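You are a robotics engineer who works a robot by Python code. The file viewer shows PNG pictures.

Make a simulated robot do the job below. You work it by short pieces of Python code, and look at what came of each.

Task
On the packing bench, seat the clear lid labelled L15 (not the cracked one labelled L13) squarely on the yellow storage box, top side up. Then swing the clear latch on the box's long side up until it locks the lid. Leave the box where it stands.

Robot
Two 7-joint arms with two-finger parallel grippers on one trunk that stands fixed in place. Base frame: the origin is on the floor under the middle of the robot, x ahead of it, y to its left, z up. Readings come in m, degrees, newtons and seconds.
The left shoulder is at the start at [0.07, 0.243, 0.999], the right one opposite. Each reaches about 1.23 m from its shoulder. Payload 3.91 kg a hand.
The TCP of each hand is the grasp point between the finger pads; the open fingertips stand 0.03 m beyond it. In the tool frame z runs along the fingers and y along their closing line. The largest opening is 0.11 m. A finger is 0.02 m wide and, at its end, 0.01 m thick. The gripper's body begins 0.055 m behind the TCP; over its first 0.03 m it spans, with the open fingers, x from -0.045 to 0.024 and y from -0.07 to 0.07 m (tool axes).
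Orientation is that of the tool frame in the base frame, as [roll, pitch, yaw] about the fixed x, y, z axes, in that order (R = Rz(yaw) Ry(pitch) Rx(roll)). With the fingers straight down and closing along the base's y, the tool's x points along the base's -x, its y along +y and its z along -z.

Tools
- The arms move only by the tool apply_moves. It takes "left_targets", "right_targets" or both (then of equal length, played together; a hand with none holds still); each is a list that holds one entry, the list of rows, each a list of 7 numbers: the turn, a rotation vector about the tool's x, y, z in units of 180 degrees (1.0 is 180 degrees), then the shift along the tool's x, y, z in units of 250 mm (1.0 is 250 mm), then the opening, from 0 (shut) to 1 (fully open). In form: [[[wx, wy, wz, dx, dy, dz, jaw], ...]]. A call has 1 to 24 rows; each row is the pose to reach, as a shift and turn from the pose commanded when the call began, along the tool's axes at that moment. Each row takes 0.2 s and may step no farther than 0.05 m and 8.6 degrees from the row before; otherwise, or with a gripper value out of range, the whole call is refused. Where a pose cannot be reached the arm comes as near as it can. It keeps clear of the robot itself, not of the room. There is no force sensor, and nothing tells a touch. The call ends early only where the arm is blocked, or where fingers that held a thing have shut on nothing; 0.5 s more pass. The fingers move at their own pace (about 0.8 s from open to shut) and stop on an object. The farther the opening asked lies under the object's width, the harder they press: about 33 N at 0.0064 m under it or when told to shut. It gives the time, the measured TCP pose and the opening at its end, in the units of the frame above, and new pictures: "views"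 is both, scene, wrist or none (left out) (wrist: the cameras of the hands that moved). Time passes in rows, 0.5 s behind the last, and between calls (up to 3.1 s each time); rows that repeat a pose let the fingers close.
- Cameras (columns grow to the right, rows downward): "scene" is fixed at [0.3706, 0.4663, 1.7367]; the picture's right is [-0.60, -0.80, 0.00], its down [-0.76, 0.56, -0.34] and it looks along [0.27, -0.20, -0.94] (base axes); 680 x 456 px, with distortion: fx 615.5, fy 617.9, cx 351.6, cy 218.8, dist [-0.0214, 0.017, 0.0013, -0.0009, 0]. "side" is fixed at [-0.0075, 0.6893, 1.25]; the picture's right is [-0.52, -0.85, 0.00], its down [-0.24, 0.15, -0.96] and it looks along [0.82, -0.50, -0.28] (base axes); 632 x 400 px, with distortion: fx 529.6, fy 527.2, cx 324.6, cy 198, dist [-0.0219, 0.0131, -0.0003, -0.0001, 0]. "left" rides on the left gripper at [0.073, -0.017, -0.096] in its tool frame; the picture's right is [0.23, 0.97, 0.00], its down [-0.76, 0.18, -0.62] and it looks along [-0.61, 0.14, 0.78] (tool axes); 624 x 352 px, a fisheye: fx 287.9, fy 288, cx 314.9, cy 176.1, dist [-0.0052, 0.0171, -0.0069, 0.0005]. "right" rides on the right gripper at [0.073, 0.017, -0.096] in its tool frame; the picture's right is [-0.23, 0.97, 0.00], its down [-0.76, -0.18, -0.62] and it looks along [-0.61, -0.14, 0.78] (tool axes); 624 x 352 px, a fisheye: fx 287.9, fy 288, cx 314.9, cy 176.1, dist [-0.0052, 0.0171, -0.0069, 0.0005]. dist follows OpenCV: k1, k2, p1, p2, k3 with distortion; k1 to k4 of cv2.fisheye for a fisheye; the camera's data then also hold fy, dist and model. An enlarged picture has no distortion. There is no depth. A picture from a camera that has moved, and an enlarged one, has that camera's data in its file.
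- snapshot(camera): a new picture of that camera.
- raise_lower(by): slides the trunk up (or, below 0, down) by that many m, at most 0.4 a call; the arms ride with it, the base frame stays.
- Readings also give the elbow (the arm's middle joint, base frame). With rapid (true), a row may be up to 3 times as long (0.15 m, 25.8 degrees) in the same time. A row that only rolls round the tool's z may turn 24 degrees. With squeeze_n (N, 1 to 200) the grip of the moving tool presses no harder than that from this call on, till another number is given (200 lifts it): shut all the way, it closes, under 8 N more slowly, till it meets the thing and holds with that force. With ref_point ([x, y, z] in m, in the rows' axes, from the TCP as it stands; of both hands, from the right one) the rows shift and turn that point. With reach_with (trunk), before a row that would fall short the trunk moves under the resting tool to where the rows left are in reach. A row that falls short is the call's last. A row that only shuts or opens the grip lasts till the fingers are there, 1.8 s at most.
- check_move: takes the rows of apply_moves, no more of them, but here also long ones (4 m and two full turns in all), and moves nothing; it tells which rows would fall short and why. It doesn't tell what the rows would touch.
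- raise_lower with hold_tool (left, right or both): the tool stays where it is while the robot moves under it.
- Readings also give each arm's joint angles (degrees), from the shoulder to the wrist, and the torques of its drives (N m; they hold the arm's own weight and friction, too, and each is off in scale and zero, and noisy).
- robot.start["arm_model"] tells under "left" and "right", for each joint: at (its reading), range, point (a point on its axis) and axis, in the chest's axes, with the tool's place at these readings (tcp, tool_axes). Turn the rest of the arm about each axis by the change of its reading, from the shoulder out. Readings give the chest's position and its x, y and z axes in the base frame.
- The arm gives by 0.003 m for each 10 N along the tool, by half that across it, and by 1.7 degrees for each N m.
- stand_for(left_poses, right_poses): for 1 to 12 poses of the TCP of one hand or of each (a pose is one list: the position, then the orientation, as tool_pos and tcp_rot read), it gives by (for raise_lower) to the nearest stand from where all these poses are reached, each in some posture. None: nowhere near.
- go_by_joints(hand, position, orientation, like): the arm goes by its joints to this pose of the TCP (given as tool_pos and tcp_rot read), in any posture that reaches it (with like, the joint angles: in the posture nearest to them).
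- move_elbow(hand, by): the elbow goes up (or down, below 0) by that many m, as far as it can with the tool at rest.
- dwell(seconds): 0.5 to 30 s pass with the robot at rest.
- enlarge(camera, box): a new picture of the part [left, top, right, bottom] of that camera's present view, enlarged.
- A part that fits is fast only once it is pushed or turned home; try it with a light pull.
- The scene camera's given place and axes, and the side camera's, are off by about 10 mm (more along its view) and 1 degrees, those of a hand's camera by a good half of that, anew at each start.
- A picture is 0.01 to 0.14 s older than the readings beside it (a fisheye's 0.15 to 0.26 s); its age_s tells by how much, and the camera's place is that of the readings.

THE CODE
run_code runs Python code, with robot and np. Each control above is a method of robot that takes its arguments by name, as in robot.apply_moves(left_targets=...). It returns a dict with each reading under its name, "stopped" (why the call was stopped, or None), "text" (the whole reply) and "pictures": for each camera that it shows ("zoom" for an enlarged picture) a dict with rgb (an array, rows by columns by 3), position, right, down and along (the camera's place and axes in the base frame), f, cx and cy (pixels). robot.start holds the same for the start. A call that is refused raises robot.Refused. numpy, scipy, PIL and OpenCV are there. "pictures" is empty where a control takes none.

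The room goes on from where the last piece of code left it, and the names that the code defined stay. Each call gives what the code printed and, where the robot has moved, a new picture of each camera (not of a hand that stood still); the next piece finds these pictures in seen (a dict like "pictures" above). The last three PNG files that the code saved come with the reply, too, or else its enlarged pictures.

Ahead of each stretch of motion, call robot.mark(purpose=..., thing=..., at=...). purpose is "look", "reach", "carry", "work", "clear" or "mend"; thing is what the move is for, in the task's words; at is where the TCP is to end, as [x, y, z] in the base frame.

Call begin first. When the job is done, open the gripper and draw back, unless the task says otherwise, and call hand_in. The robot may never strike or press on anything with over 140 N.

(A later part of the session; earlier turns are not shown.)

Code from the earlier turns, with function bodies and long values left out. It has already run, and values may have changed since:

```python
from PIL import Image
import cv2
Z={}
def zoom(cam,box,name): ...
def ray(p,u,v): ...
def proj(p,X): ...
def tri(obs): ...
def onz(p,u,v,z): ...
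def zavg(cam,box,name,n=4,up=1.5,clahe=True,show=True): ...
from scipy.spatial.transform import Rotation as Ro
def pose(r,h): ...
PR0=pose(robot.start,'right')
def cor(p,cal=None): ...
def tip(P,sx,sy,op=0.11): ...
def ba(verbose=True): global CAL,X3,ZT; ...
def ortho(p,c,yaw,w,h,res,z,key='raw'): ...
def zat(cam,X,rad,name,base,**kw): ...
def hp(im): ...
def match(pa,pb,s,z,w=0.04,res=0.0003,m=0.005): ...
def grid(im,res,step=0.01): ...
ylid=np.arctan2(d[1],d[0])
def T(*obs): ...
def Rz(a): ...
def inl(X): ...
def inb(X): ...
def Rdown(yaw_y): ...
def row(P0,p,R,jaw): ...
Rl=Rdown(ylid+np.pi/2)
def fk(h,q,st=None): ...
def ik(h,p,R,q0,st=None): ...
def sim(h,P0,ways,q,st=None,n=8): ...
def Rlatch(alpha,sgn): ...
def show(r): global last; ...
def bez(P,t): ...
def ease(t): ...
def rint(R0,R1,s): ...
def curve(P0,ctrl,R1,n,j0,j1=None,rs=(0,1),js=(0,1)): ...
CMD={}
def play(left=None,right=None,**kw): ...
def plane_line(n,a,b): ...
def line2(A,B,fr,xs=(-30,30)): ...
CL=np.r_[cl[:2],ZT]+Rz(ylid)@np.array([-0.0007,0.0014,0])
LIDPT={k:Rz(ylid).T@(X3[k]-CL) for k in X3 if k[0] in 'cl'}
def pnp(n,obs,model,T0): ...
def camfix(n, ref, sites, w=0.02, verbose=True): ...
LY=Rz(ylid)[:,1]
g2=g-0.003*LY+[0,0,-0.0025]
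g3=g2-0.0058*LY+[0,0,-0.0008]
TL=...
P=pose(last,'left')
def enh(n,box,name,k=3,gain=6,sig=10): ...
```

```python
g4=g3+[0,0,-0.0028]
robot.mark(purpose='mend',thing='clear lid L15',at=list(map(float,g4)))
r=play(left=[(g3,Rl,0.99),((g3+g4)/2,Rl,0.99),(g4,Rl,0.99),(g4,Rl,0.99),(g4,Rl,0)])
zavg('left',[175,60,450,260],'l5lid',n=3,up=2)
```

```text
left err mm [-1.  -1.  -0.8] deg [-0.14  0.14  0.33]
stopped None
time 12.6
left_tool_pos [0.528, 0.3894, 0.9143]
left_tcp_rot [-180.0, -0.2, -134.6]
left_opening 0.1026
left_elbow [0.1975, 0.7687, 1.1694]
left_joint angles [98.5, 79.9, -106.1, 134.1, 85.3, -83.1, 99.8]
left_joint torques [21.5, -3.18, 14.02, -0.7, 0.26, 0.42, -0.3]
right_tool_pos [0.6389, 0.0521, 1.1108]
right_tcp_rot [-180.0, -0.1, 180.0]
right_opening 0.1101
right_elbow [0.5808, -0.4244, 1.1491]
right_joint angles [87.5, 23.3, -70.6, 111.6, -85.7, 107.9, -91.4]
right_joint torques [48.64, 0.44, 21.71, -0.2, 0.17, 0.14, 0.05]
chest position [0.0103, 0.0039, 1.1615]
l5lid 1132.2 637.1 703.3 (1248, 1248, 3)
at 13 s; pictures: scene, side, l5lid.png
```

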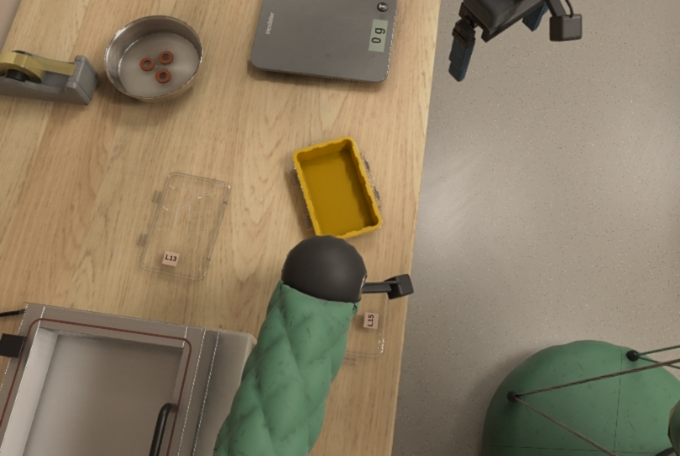

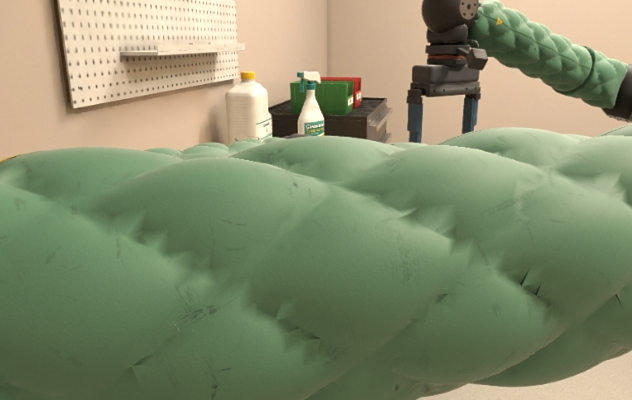

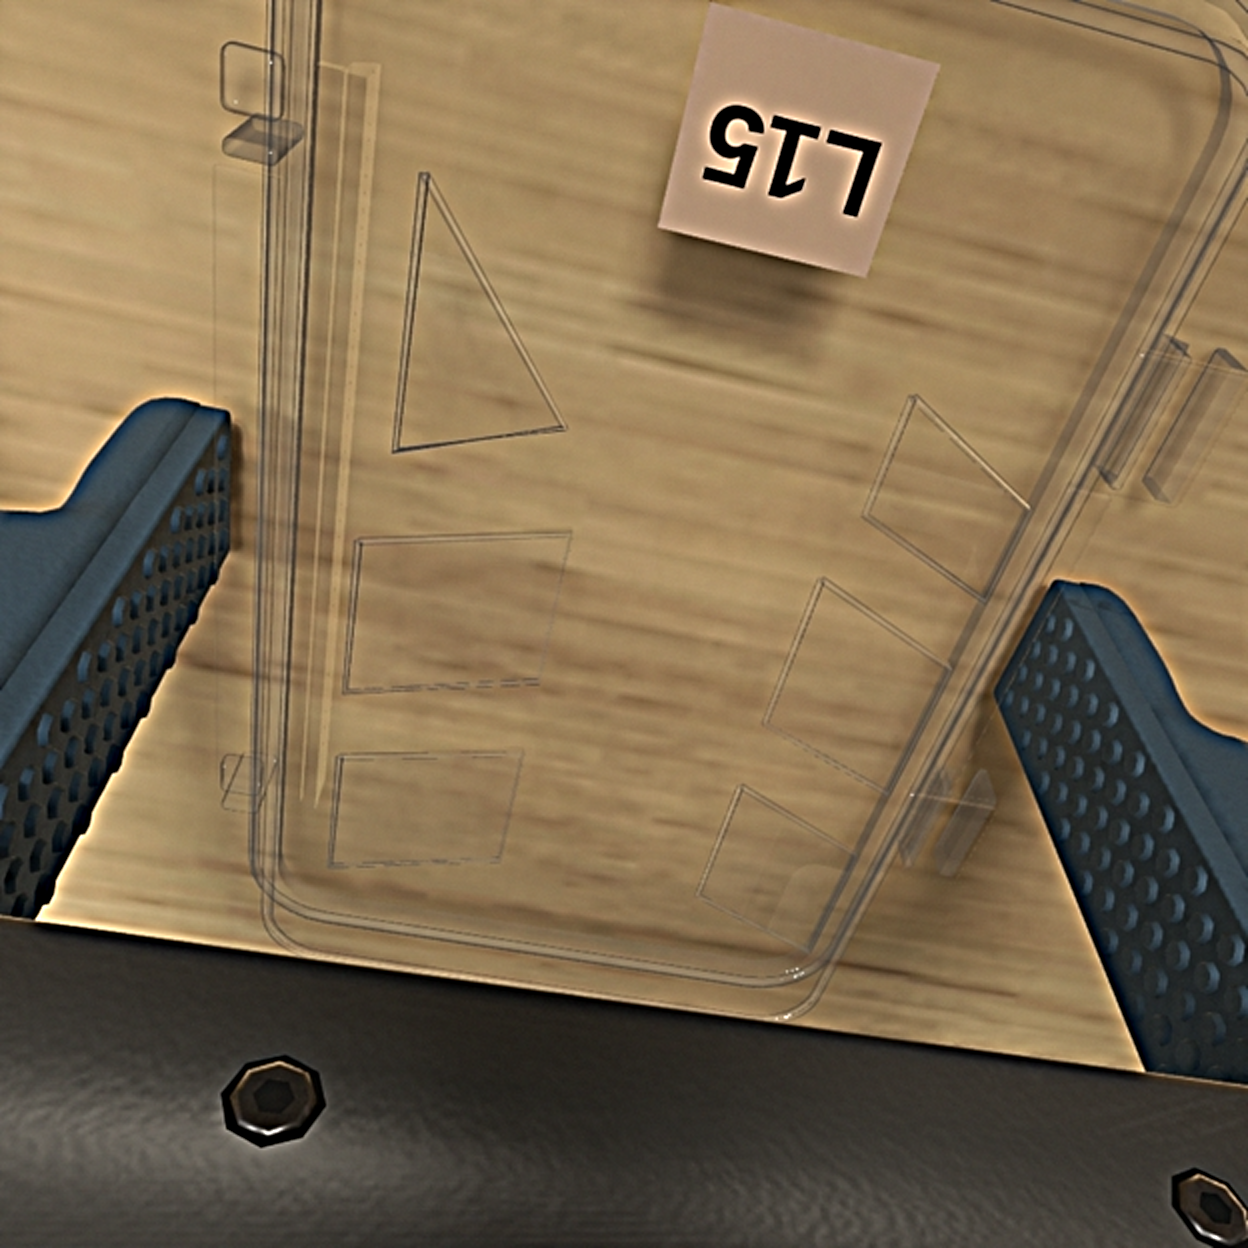

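```python
O5={'lab1':(658,227),'lab2':(712,2),'lab3':(940,65),'lab4':(865,278),'c1a':(328,868),'c1b':(501,860),'c1c':(337,757),'c2a':(343,694),'c2b':(540,683),'c2d':(573,530),'c4b':(741,785),'c4c':(696,894),'c5b':(822,577),'c6b':(914,395),'c6a':(985,602)}
TL=pnp('l5lid',O5,LIDPT,(CL,Rz(ylid)))
P=pose(last,'left')
G_p=P[1].T@(TL[0]-P[0]);G_R=P[1].T@TL[1];print(G_p,Ro.from_matrix(G_R).as_euler('xyz',degrees=True))
d=X3['hA1']-X3['hB2']+X3['pA1']-X3['pB2'];ybox=np.arctan2(d[1],d[0]);cb=(X3['hA1']+X3['hB2']+X3['pA1']+X3['pB2'])/4
BX,BY,BZ=Rz(ybox).T
CB=np.r_[cb[:2],ZT]-0.001*BY;print(CB,np.degrees(ybox))
def B(x,y,z): return CB+Rz(ybox)@np.array([x,y,z])/1000
def ib(X): return (Rz(ybox).T@(np.array(X)-CB)*1000).round(1)
Rb=Rdown(ybox+np.pi/2)
hb=B(0,0,40)-Rb@G_p;print(ib(hb))
def tcp_r(x,y,z,alpha,w):
    R=Rlatch(alpha,1);return B(x,y,z)-R@np.array([0,-w/2,0.03]),R
ps,Rs=tcp_r(30,-165,65,35,0.055)
wl=curve(CMD['left'],[g4+[0,0,0.10],hb+[0,0,0.05]-0.02*BX,hb],Rb,18,0,rs=(0.2,0.9))
CMD['right']=(np.array([0.6389,0.0521,1.1108]),PR0[1])
wr=curve(CMD['right'],[ps+[0,0,0.05]-0.02*BY,ps],Rs,18,1,0.5,js=(0.1,0.6))
for a,b in zip(wl,wr): print(ib(a[0]),ib(b[0]))
print(robot.check_move(left_targets=[[row(CMD['left'],*x) for x in wl]],right_targets=[[row(CMD['right'],*x) for x in wr]])['text'])
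robot.mark(purpose='carry',thing='clear lid L15',at=list(map(float,hb)))
r=play(left=wl,right=wr)
```

```text
pnp rms 1.37 d [ 0.6  -8.94 -0.92] [-0.38  0.55  0.53]
[-0.0021 -0.0002  0.0355] [179.6243  -0.3544 179.7989]
[0.6688 0.2774 0.8797] -19.96442575338258
[-2.1  0.2 75.5]
[-170.    58.5   37.5] [  48.5 -221.6  230. ]
[-169.7   58.4   43.4] [  47.7 -220.4  226.8]
[-168.4   57.9   52.5] [  46.6 -218.5  221.8]
[-165.1   56.6   64.1] [  45.  -216.1  215.3]
[-158.7   54.1   76.9] [  43.3 -213.2  207.5]
[-148.5   50.1   89.1] [  41.4 -209.9  198.6]
[-134.8   44.8   99.3] [  39.5 -206.3  188.9]
[-118.6   38.7  106.5] [  37.5 -202.4  178.7]
[-100.9   32.1  110.8] [  35.8 -198.5  168.2]
[-82.9  25.4 112.3] [  34.2 -194.5  157.7]
[-65.2  19.  111.3] [  32.8 -190.5  147.4]
[-48.6  13.2 108.1] [  31.7 -186.8  137.7]
[-33.7   8.3 103.1] [  31.  -183.3  128.7]
[-21.3   4.4  96.7] [  30.4 -180.2  120.8]
[-11.9   1.9  89.4] [  30.2 -177.5  114.1]
[-5.9  0.6 82.5] [  30.  -175.5  109.1]
[-3.   0.2 77.4] [  30.  -174.3  105.9]
[-2.1  0.2 75.5] [  30.  -173.8  104.7]
every row is in reach
left err mm [-1.1  0.8  0.7] deg [-0.29 -0.21  0.36]
right err mm [ 0.  -1.2  1.7] deg [-0.    0.   -0.14]
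stopped None
time 17.4
left_tool_pos [0.6658, 0.2791, 0.9559]
left_tcp_rot [-179.8, 0.3, 160.4]
left_opening 0.1025
left_elbow [0.374, 0.6874, 1.2043]
left_joint angles [100.2, 59.2, -103.0, 119.9, 91.9, -83.3, 40.4]
left_joint torques [36.5, -3.23, 15.56, -2.51, 0.23, 0.39, -0.28]
right_tool_pos [0.6377, 0.1026, 0.9861]
right_tcp_rot [125.0, 0.0, 159.9]
right_opening 0.0555
right_elbow [0.4929, -0.5162, 0.9588]
right_joint angles [62.7, 34.0, -67.1, 125.4, -120.2, 54.7, -73.0]
right_joint torques [41.09, 3.32, 20.14, 4.85, -0.27, -0.61, 0.0]
chest position [0.0112, 0.0017, 1.1567]
at 17 s; pictures: scene, right, left, side
```

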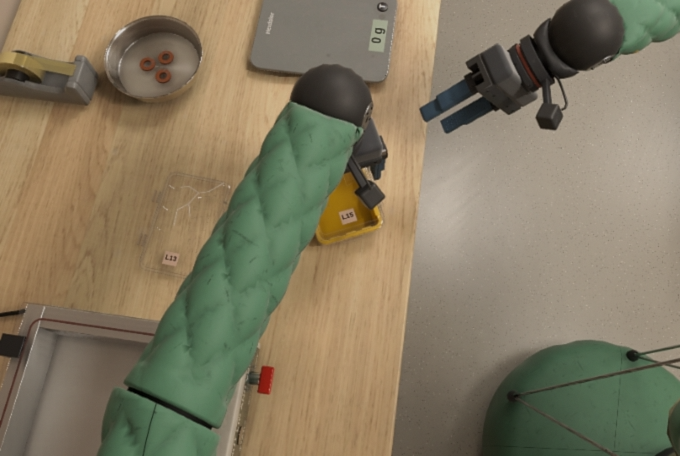

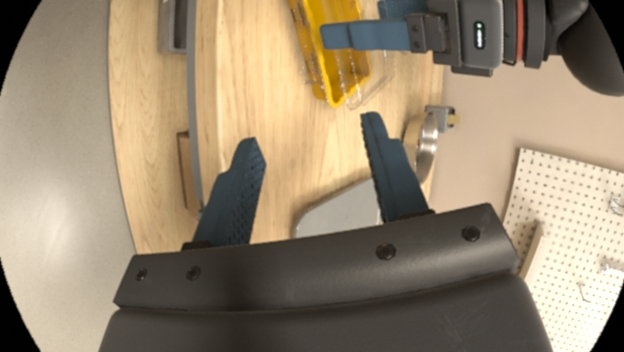

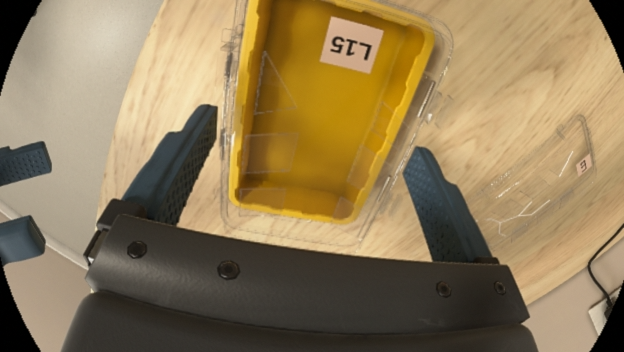

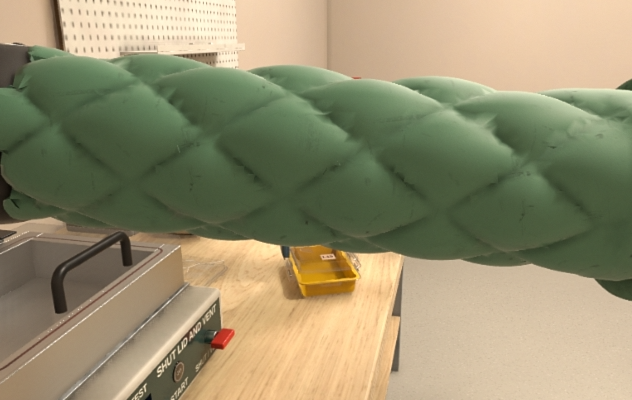

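```python
Z['right6']=dict(seen['right'],cam='right')
zavg('left',[175,60,450,260],'l6lid',n=4,up=2)
zavg('right',[285,0,400,115],'r6',n=4,up=2)
zavg('side',[275,236,370,302],'d6',n=4,up=2)
```

```text
l6lid 1132.2 637.1 703.3 (1248, 1248, 3)
r6 2448.2 340.9 1777.5 (1248, 1248, 3)
d6 6309.0 657.1 -454.3 (792, 1264, 3)
at 17 s; pictures: l6lid.png, r6.png, d6.png
```

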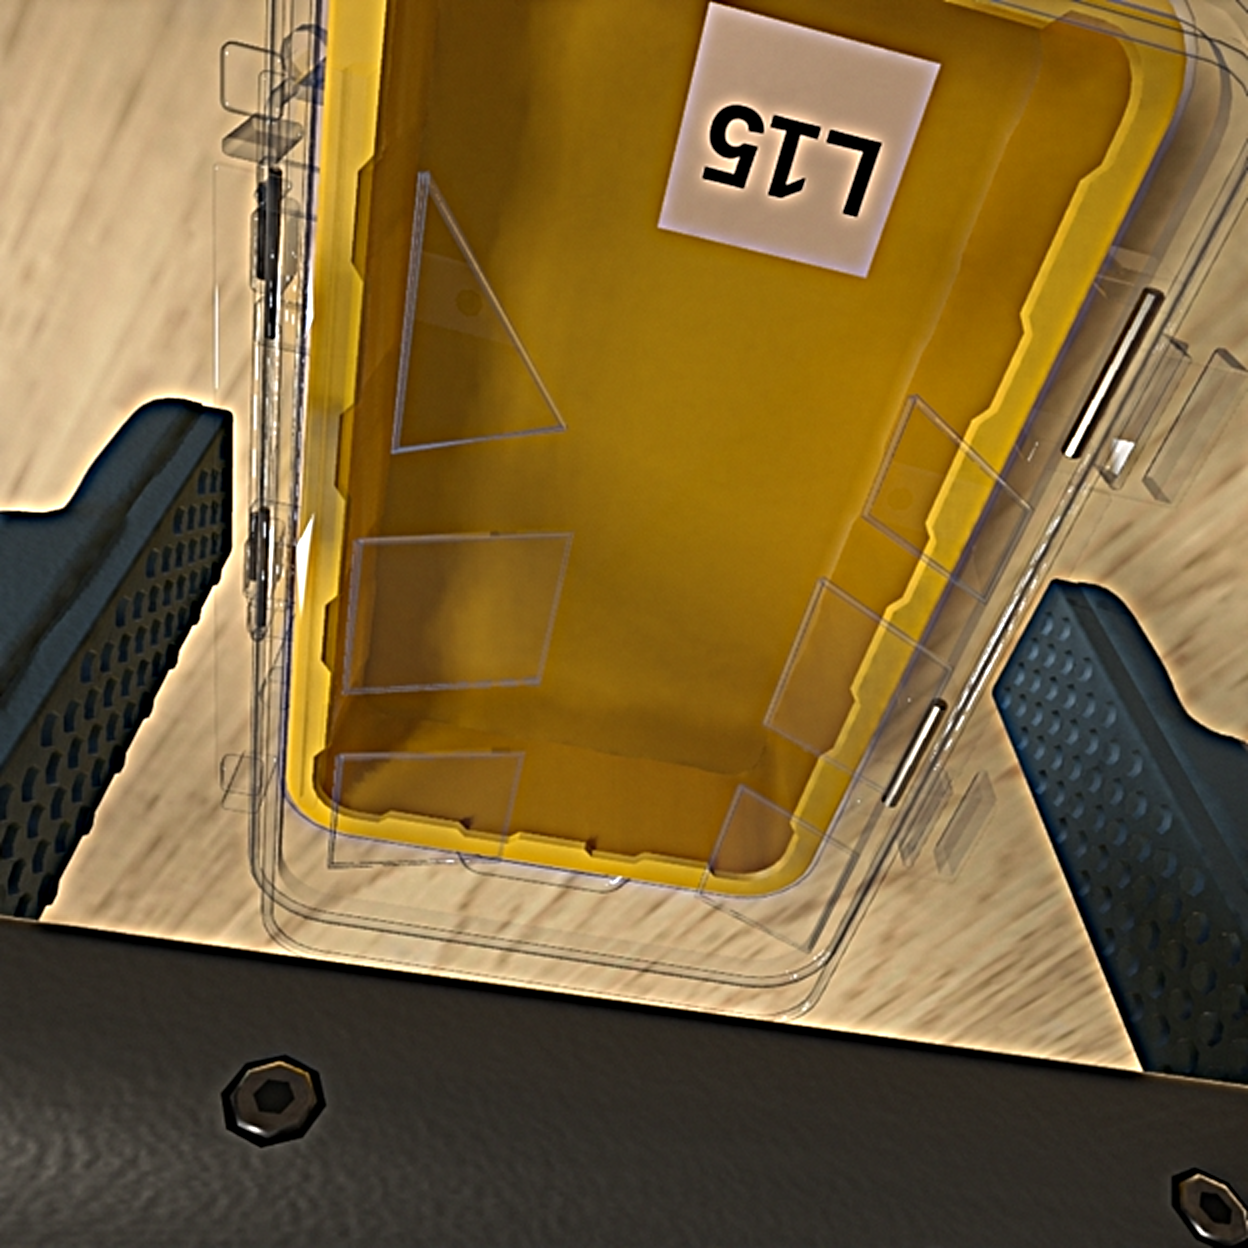

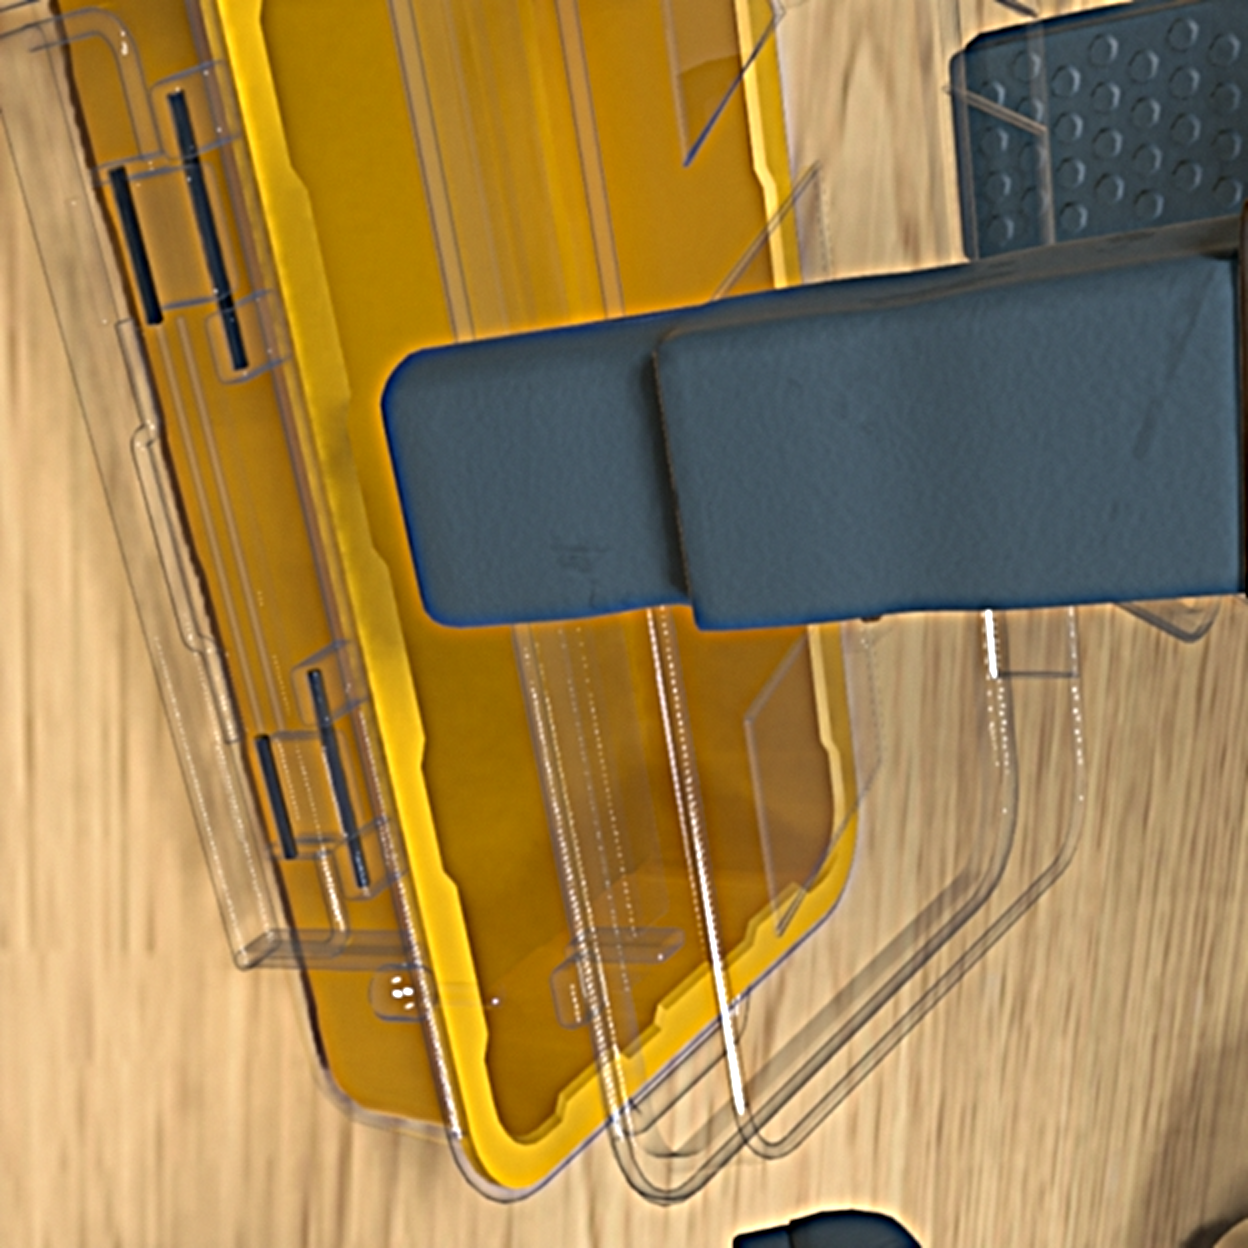

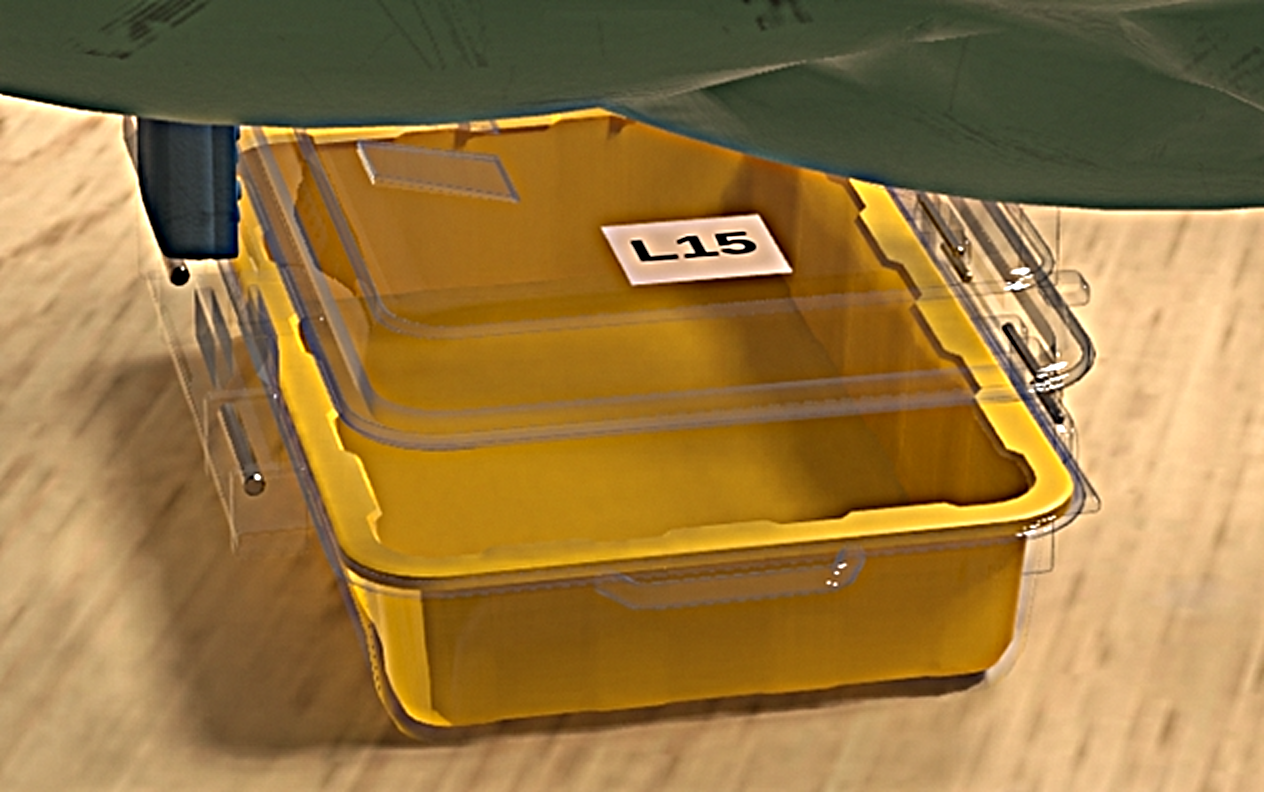

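```python
BOXPT={k:np.array(v)/1000 for k,v in dict(hA1=(45.2,55,28),hA2=(22.9,55,28),hB1=(-22.9,55,28),hB2=(-45.2,55,28),pA1=(33.9,-53,25.5),pA2=(13.1,-53,25.5),pB1=(-13.1,-53,25.5),pB2=(-33.9,-53,25.5),qA2=(18.1,-55.6,19),qB2=(-29.9,-55.6,19),qA1=(29.9,-55.6,19),qB1=(-18.1,-55.6,19)).items()}
for k in X3:
    if k[0] in 'hpq': print(k,ib(X3[k]))
OB6=dict(hB2=(1153,291),hB1=(1072,454),hA2=(938,703),hA1=(889,804),pB2=(275,170),pB1=(270,337),pA2=(265,508),pA1=(261,626))
TB=pnp('l6lid',OB6,BOXPT,(CB,Rz(ybox)))
TL=pnp('l6lid',O5,LIDPT,(B(0,0,40),Rz(ybox)))
print('lid rel box',TB[1].T@(TL[0]-TB[0])*1000,np.degrees(Ro.from_matrix(TB[1].T@TL[1]).as_rotvec()))
OR6=dict(pB2=(176,94),pB1=(240,367),pA2=(314,671),pA1=(363,886),qB2=(117,169),qB1=(155,322),qA2=(262,736),qA1=(291,857))
for k,uv in OR6.items(): print(k,proj(cor(Z['r6']),CB+Rz(ybox)@BOXPT[k])[0]-uv)
zavg('scene',[310,190,390,250],'s6',n=4,up=2)
```

```text
hA1 [44.9 54.9 28.4]
hA2 [22.9 55.2 27. ]
hB1 [-23.   54.8  28.5]
hB2 [-45.4  55.   27. ]
pA1 [ 34.1 -52.9  25.2]
pA2 [ 13.4 -53.   25.4]
pB1 [-12.8 -53.   25.1]
pB2 [-33.6 -53.   25.1]
qA2 [ 18.3 -55.6  18.9]
qB2 [-29.7 -55.6  18.6]
pnp rms 1.25 d [ 0.66  0.47 -2.02] [ 0.26 -0.2   0.17]
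pnp rms 1.37 d [-1.22  0.01 -0.04] [-0.39  0.18  0.53]
lid rel box [-1.735  -0.2685 41.9925] [-0.6482  0.3742  0.3644]
pB2 [-3.8164 -2.8376]
pB1 [-3.2361  1.3742]
pA2 [-5.9145  3.5231]
pA1 [-4.9097  3.1694]
qB2 [-7.9753 -1.6332]
qB1 [-7.0961  0.6747]
qA2 [-9.4999  4.4977]
qA1 [-8.4774  3.4266]
s6 9382.8 704.7 437.9 (910, 1360, 3)
at 17 s; pictures: s6.png
```

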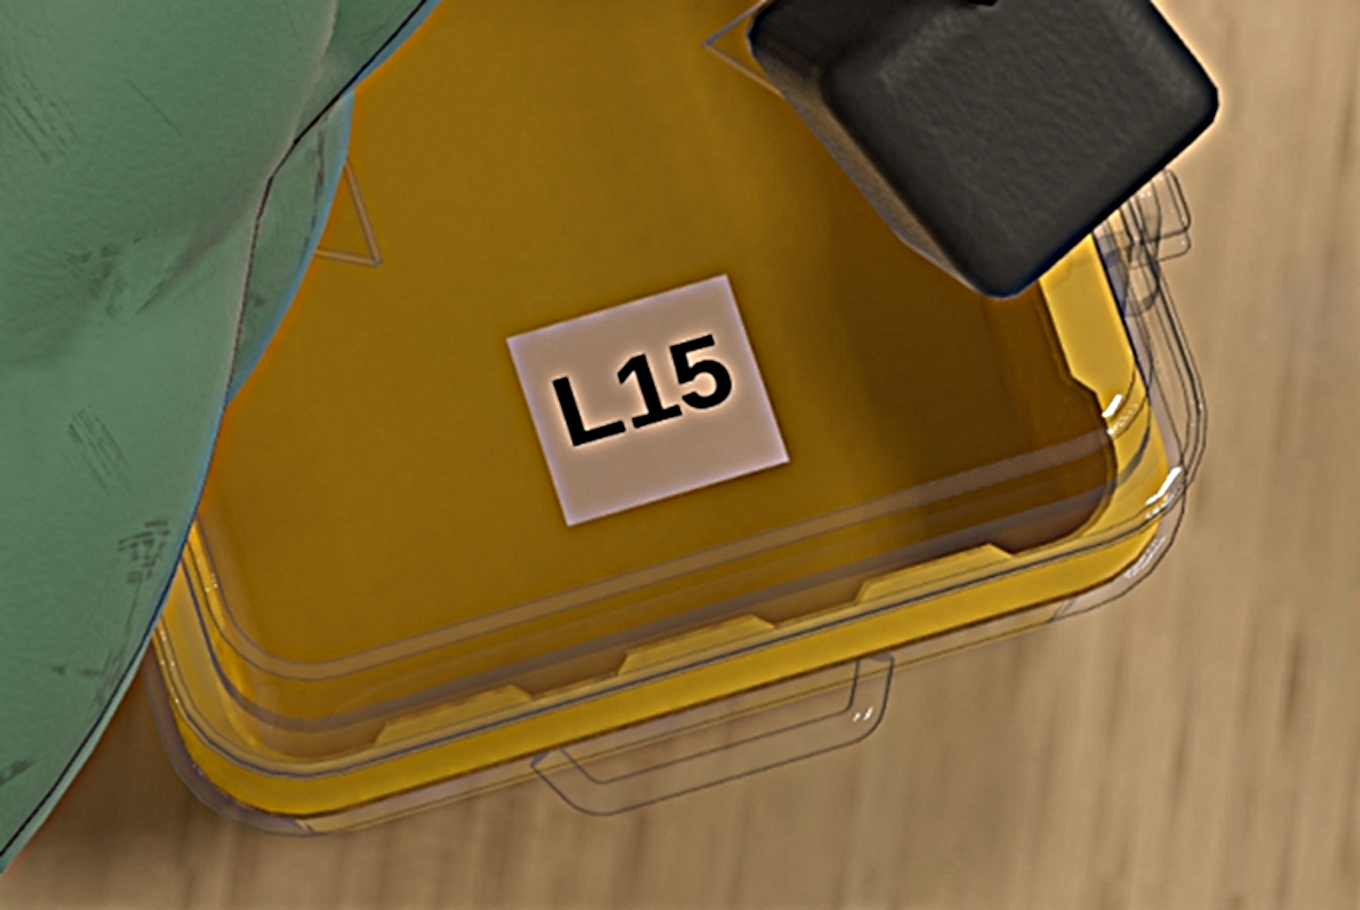

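```python
OS6=dict(lab1=(726,274),lab2=(790,461),lab3=(568,527),lab4=(506,338));OD6=dict(lab1=(757,213),lab2=(793,272),lab3=(632,285),lab4=(600,225))
for k in OS6:
    X,e=T(('s6',*OS6[k]),('d6',*OD6[k]));print(k,ib(X)-LIDPT[k]*1000,e)
for z in (45,47): 
    print(z,ib(onz(cor(Z['r6']),562,1024,ZT+z/1000)))
# lid flange in the left picture, in the lid frame as fitted; box flange in box frame as fitted
def ortho2(n,T0,z,name):
    q=cor(Z[n]);W,H,res=1000,750,0.0002
    a,b=np.meshgrid((np.arange(W)-W/2)*res,-(np.arange(H)-H/2)*res)
    X=T0[0]+np.stack([a,b,0*a+z],-1)@T0[1].T
    uv=proj(q,X.reshape(-1,3)).reshape(H,W,2).astype(np.float32)
    Image.fromarray(grid(cv2.remap(Z[n]['rgb'],uv[...,0],uv[...,1],cv2.INTER_LINEAR),res)).save(name+'.png')
zavg('left',[190,0,470,250],'l6w',n=4,up=2,show=False)
ortho2('l6w',TB,0.0277,'ob');ortho2('l6w',TL,0.0055,'ol')
```

```text
lab1 [-1.6779 -0.5745 41.1317] [0.1, 0.1]
lab2 [-1.8598 -1.0296 40.4542] [0.0, 0.0]
lab3 [-2.0536 -0.2646 41.2039] [0.0, 0.0]
lab4 [-1.9333 -0.177  41.5746] [0.0, 0.0]
45 [ 48.6 -50.5  45. ]
47 [ 47.2 -53.3  47. ]
l6w 1009.6 542.7 876.9 (1248, 1248, 3)
at 17 s; pictures: ob.png, ol.png
```

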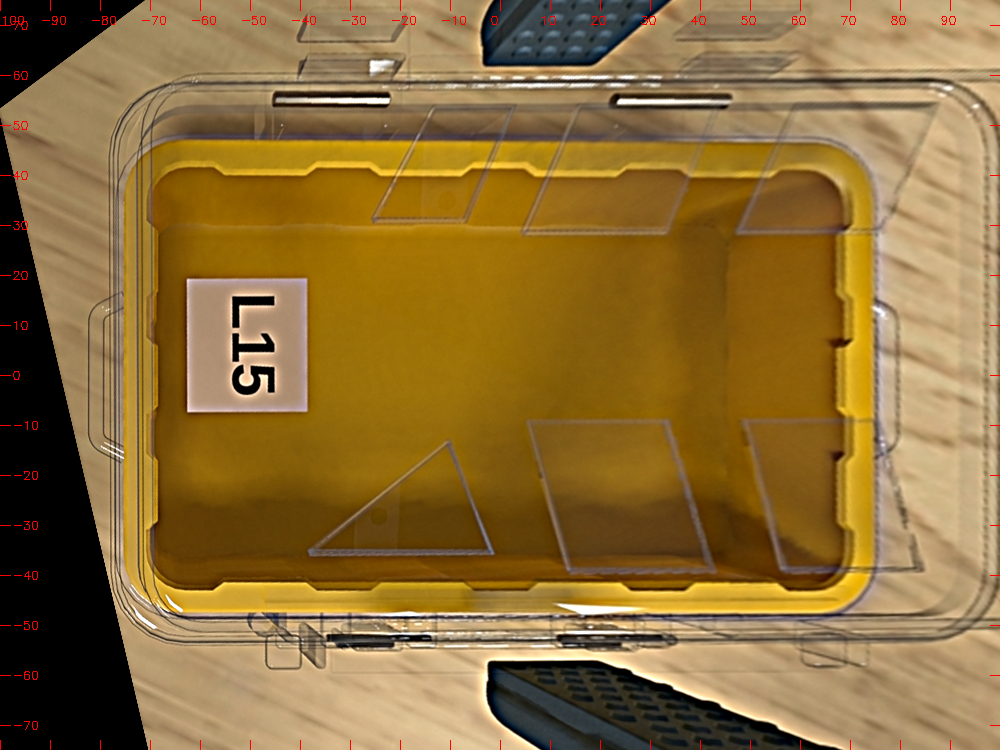

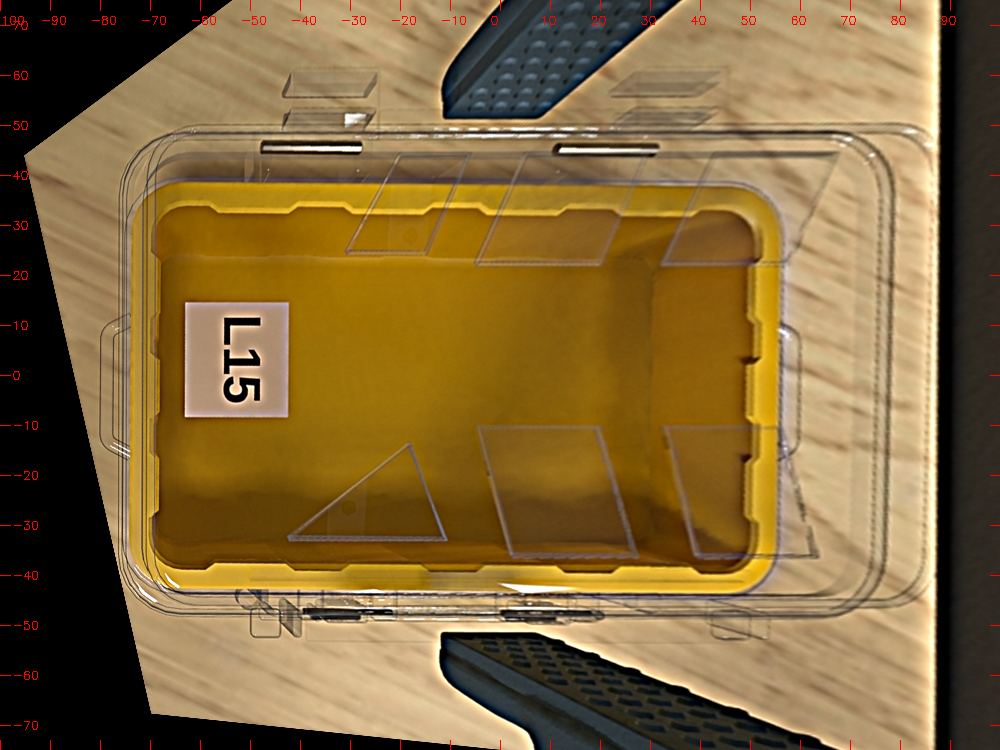

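```python
dR=Ro.from_rotvec(Rz(ybox)@np.radians([0.3,0.35,-0.35])).as_matrix()
Rb2=dR@Rb
lidc=hb+Rb@G_p
def lid_tcp(dx,dy,dz): return lidc+Rz(ybox)@np.array([dx,dy,dz])/1000-Rb2@G_p
t=lid_tcp(1.6,0.2,-11)
robot.mark(purpose='carry',thing='clear lid L15',at=list(map(float,lid_tcp(1.6,0.2,-18))))
r=play(left=curve(CMD['left'],[lid_tcp(1.6,0.2,-3),t],Rb2,5,0,rs=(0,0.6)))
zavg('left',[175,60,450,260],'l7lid',n=4,up=2)
zavg('right',[285,0,400,115],'r7',n=4,up=2)
zavg('side',[275,236,370,302],'d7',n=4,up=2)
```

```text
left err mm [-1.5 -0.7  0.6] deg [ 0.01 -0.27  0.11]
stopped None
time 18.7
left_tool_pos [0.6671, 0.277, 0.9448]
left_tcp_rot [179.6, -0.1, 159.8]
left_opening 0.1025
left_elbow [0.3766, 0.6841, 1.2017]
left_joint angles [99.4, 58.8, -103.3, 119.6, 91.0, -83.1, 40.2]
left_joint torques [36.83, -3.02, 15.13, -1.84, 0.09, 0.39, -0.15]
right_tool_pos [0.6374, 0.1029, 0.9859]
right_tcp_rot [125.0, 0.0, 159.9]
right_opening 0.0555
right_elbow [0.4929, -0.5162, 0.9588]
right_joint angles [62.7, 34.0, -67.1, 125.5, -120.3, 54.7, -73.0]
right_joint torques [42.78, 3.78, 20.85, 3.99, -0.21, -0.68, 0.08]
chest position [0.0112, 0.0017, 1.1567]
l7lid 1132.2 637.1 703.3 (1248, 1248, 3)
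r7 2448.2 340.9 1777.5 (1248, 1248, 3)
d7 6309.0 657.1 -454.3 (792, 1264, 3)
at 19 s; pictures: scene, left, side, l7lid.png, r7.png, d7.png
```

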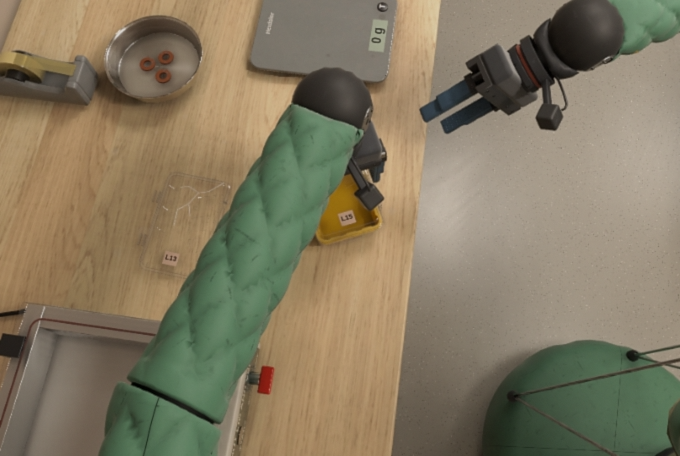

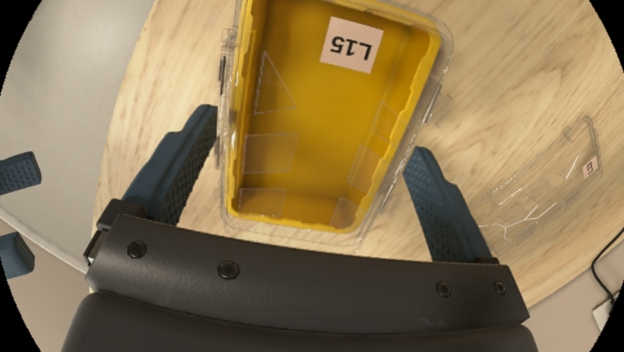

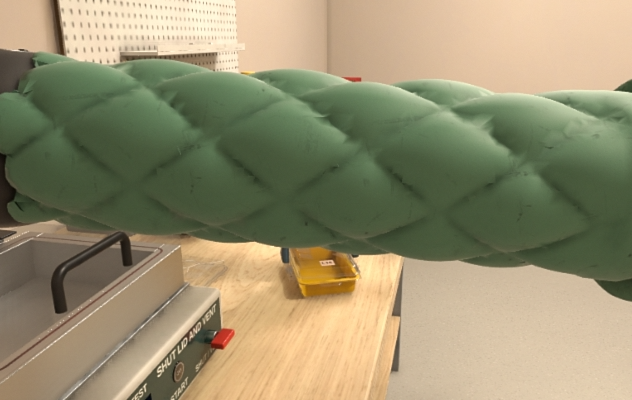

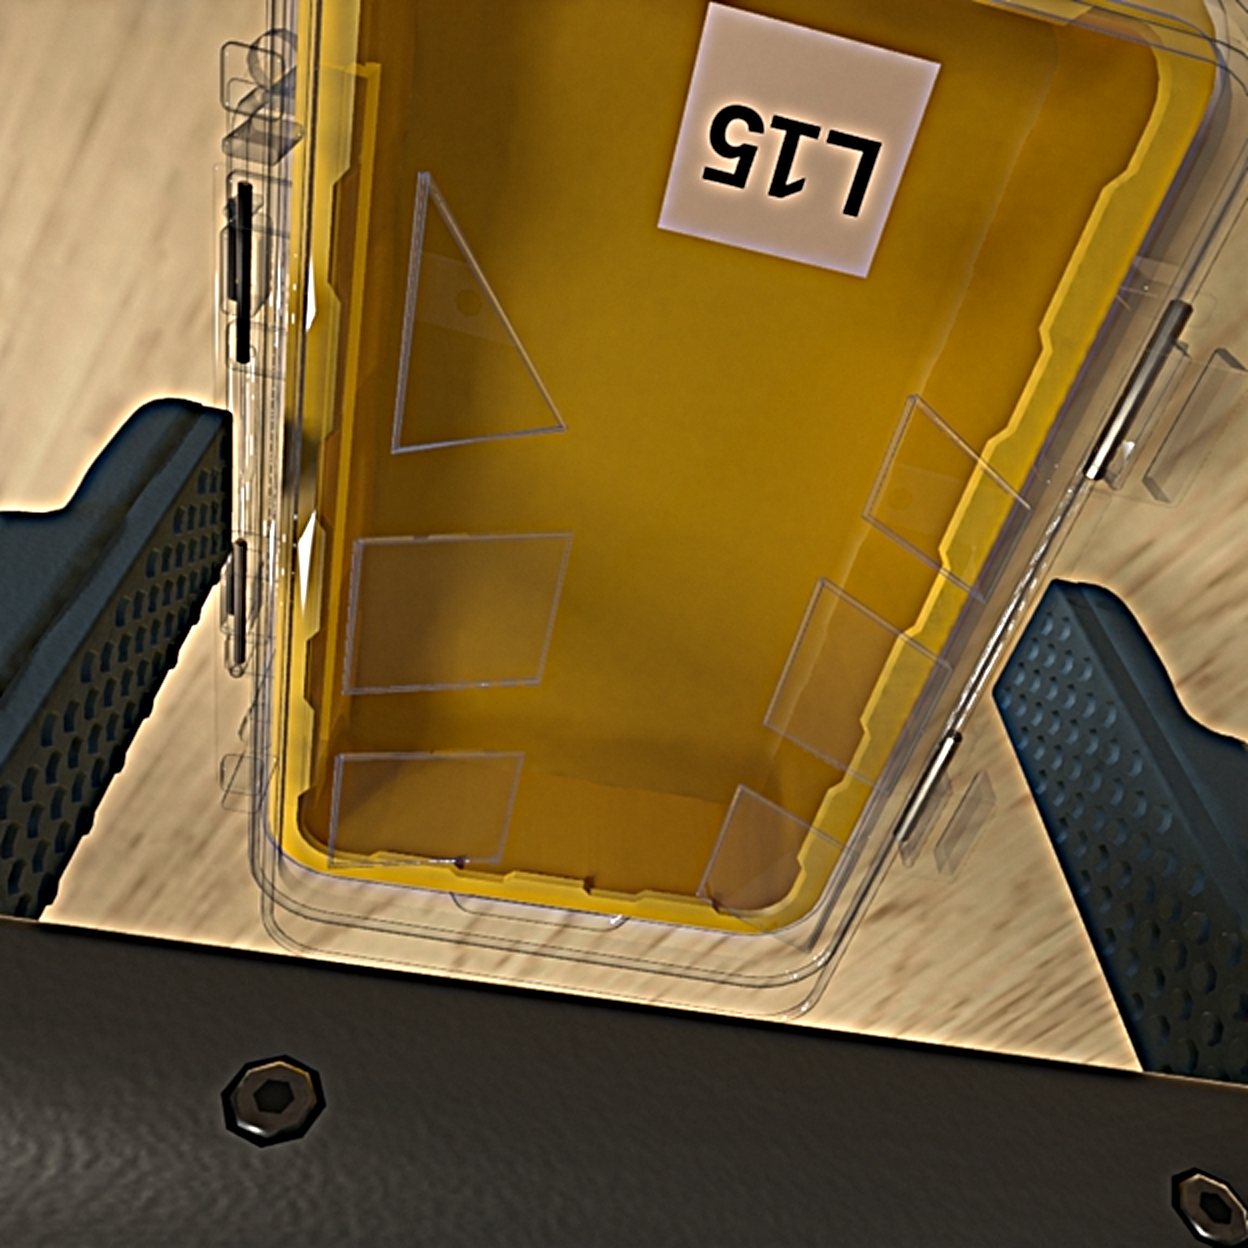

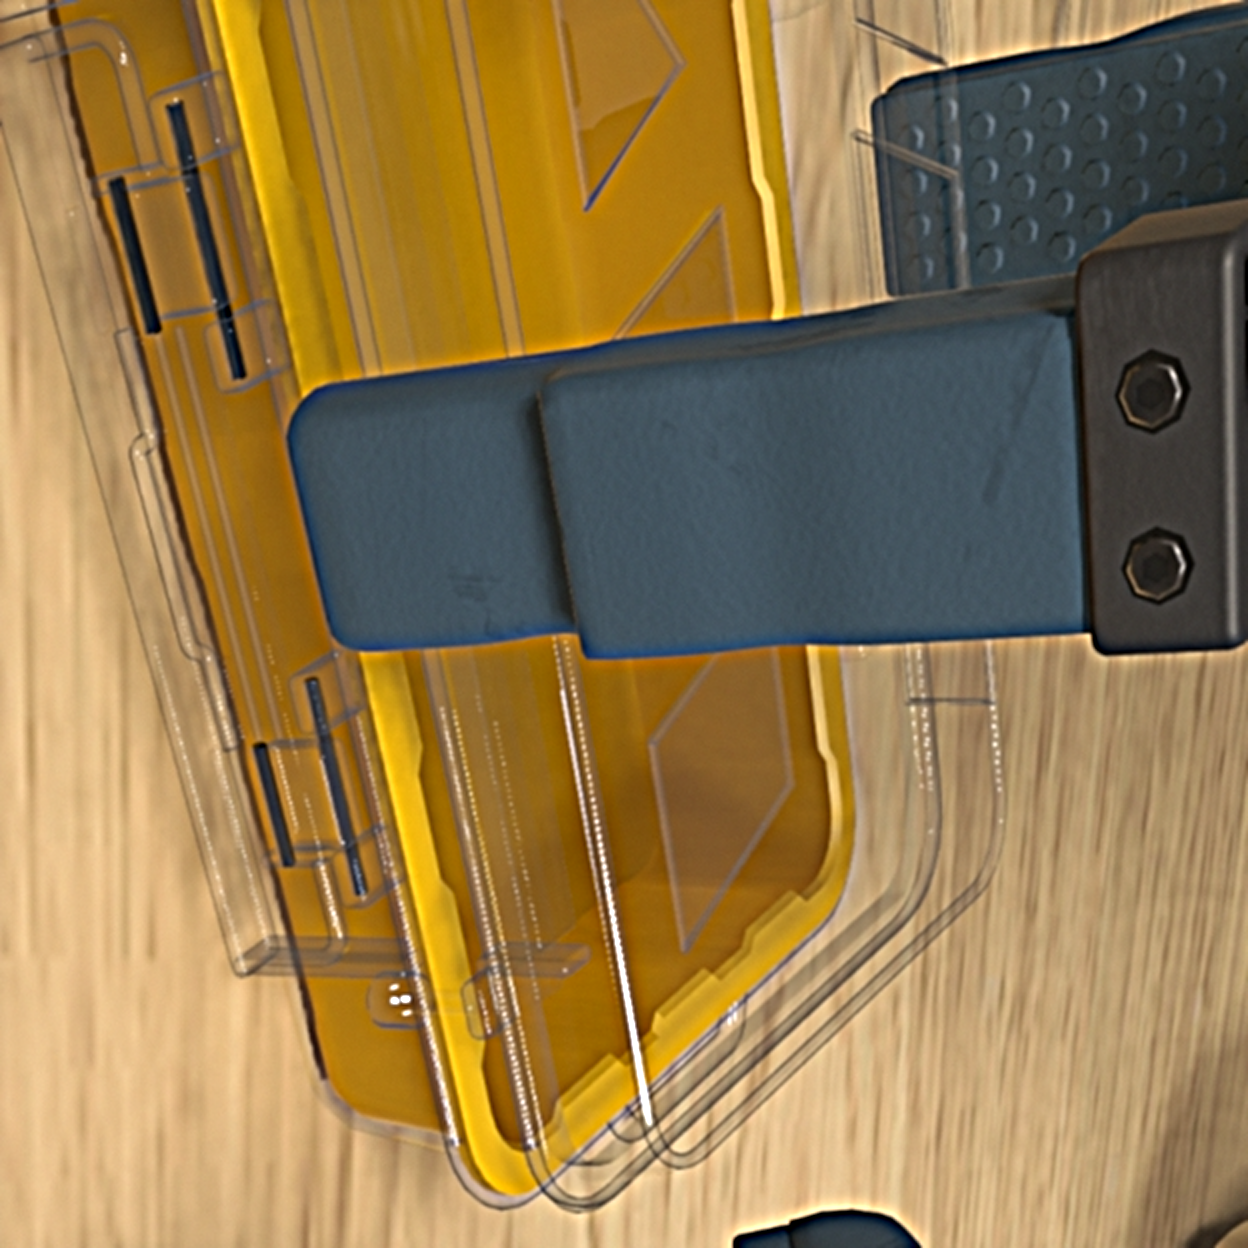

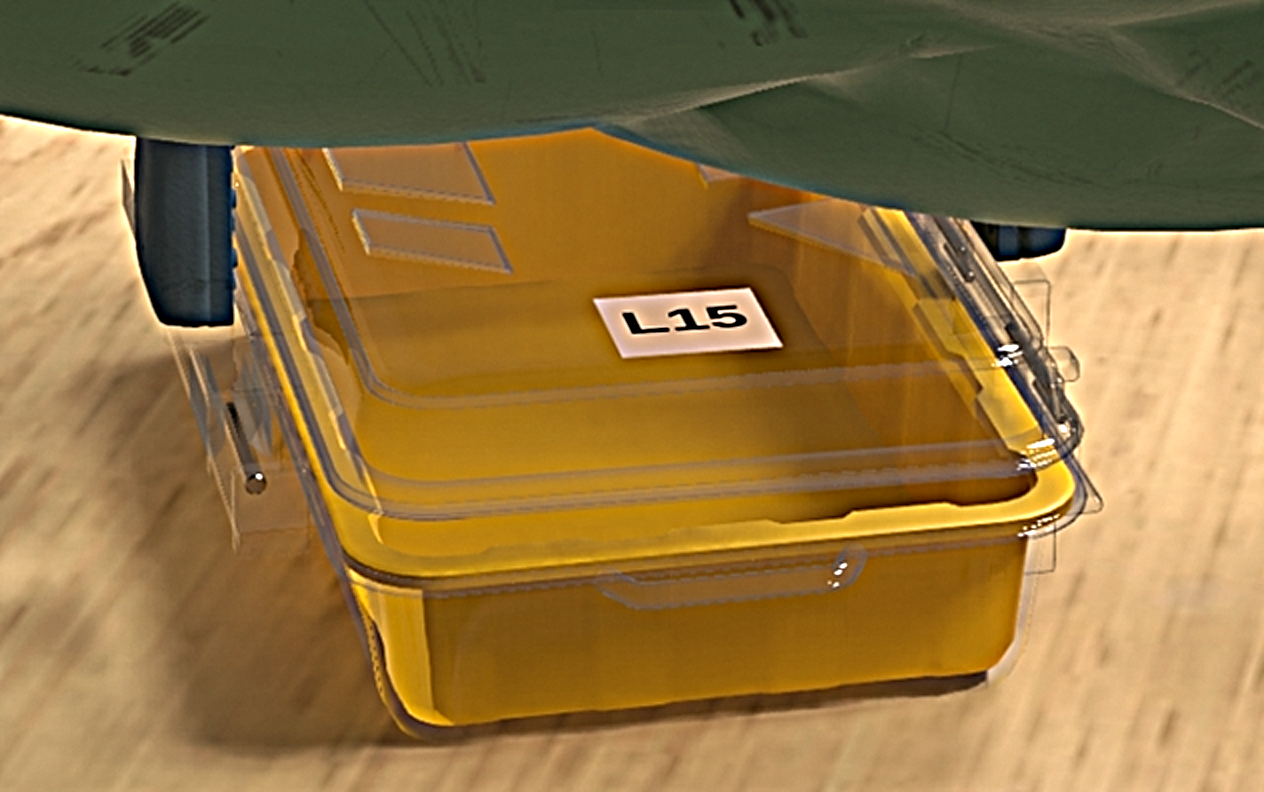

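```python
OB7=dict(hB2=(1183,303),hB1=(1095,475),hA2=(954,736),hA1=(901,840),pB2=(245,183),pB1=(243,362),pA2=(239,541),pA1=(238,662))
TB=pnp('l7lid',OB7,BOXPT,(CB,Rz(ybox)))
TL=pnp('l7lid',O5,LIDPT,(B(0,0,30),Rz(ybox)))
print('lid rel box',TB[1].T@(TL[0]-TB[0])*1000,np.degrees(Ro.from_matrix(TB[1].T@TL[1]).as_rotvec()))
def shift(n1,n2,box,m=12):
    a=cv2.cvtColor(Z[n1]['raw'],cv2.COLOR_RGB2GRAY).astype(np.float32)[box[1]:box[3],box[0]:box[2]]
    b=cv2.cvtColor(Z[n2]['raw'],cv2.COLOR_RGB2GRAY).astype(np.float32)[box[1]-m:box[3]+m,box[0]-m:box[2]+m]
    R=cv2.matchTemplate(b,a,cv2.TM_CCOEFF_NORMED);_,mx,_,(j,i)=cv2.minMaxLoc(R)
    if not(0<i<2*m and 0<j<2*m): return j-m,i-m,round(mx,2)
    dj=0.5*(R[i,j-1]-R[i,j+1])/(R[i,j-1]-2*R[i,j]+R[i,j+1]);di=0.5*(R[i-1,j]-R[i+1,j])/(R[i-1,j]-2*R[i,j]+R[i+1,j])
    return round(float(j+dj-m),2),round(float(i+di-m),2),round(mx,2)
print(shift('d6','d7',(380,660,500,750)),shift('d6','d7',(940,600,1040,700)),shift('d6','d7',(1100,560,1240,700)))
zavg('scene',[310,190,390,250],'s7',n=4,up=2,show=False)
ds=shift('s6','s7',(500,270,800,530),m=50);dd=shift('d6','d7',(620,222,770,275),m=90);print(ds,dd)
for k in OS6:
    X,e=T(('s7',OS6[k][0]+ds[0],OS6[k][1]+ds[1]),('d7',OD6[k][0]+dd[0],OD6[k][1]+dd[1]));print(k,ib(X)-LIDPT[k]*1000,e)
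zavg('side',[277,255,305,285],'d7h',n=6,up=2)
```

```text
pnp rms 1.25 d [ 1.47  0.62 -2.28] [-0.03 -0.35 -0.09]
pnp rms 1.37 d [ 0.93  0.84 -0.76] [0.01 0.43 0.08]
lid rel box [-0.3389  0.2047 31.5298] [0.0419 0.7828 0.1649]
(1.19, -0.84, 0.99) (1.42, 0.1, 1.0) (-0.12, 0.25, 0.99)
s7 9382.8 704.7 437.9 (910, 1360, 3)
(-13.06, 25.78, 0.98) (-8.92, 73.2, 0.98)
lab1 [ 0.2221  0.1255 30.3317] [0.1, 0.1]
lab2 [-0.3598 -0.3296 29.8542] [0.0, 0.0]
lab3 [-0.5536  0.6354 30.7039] [0.1, 0.1]
lab4 [-0.0333  0.723  30.7746] [0.0, 0.0]
d7h 13886.8 1514.3 -1502.1 (792, 1264, 3)
at 19 s; pictures: d7h.png
```

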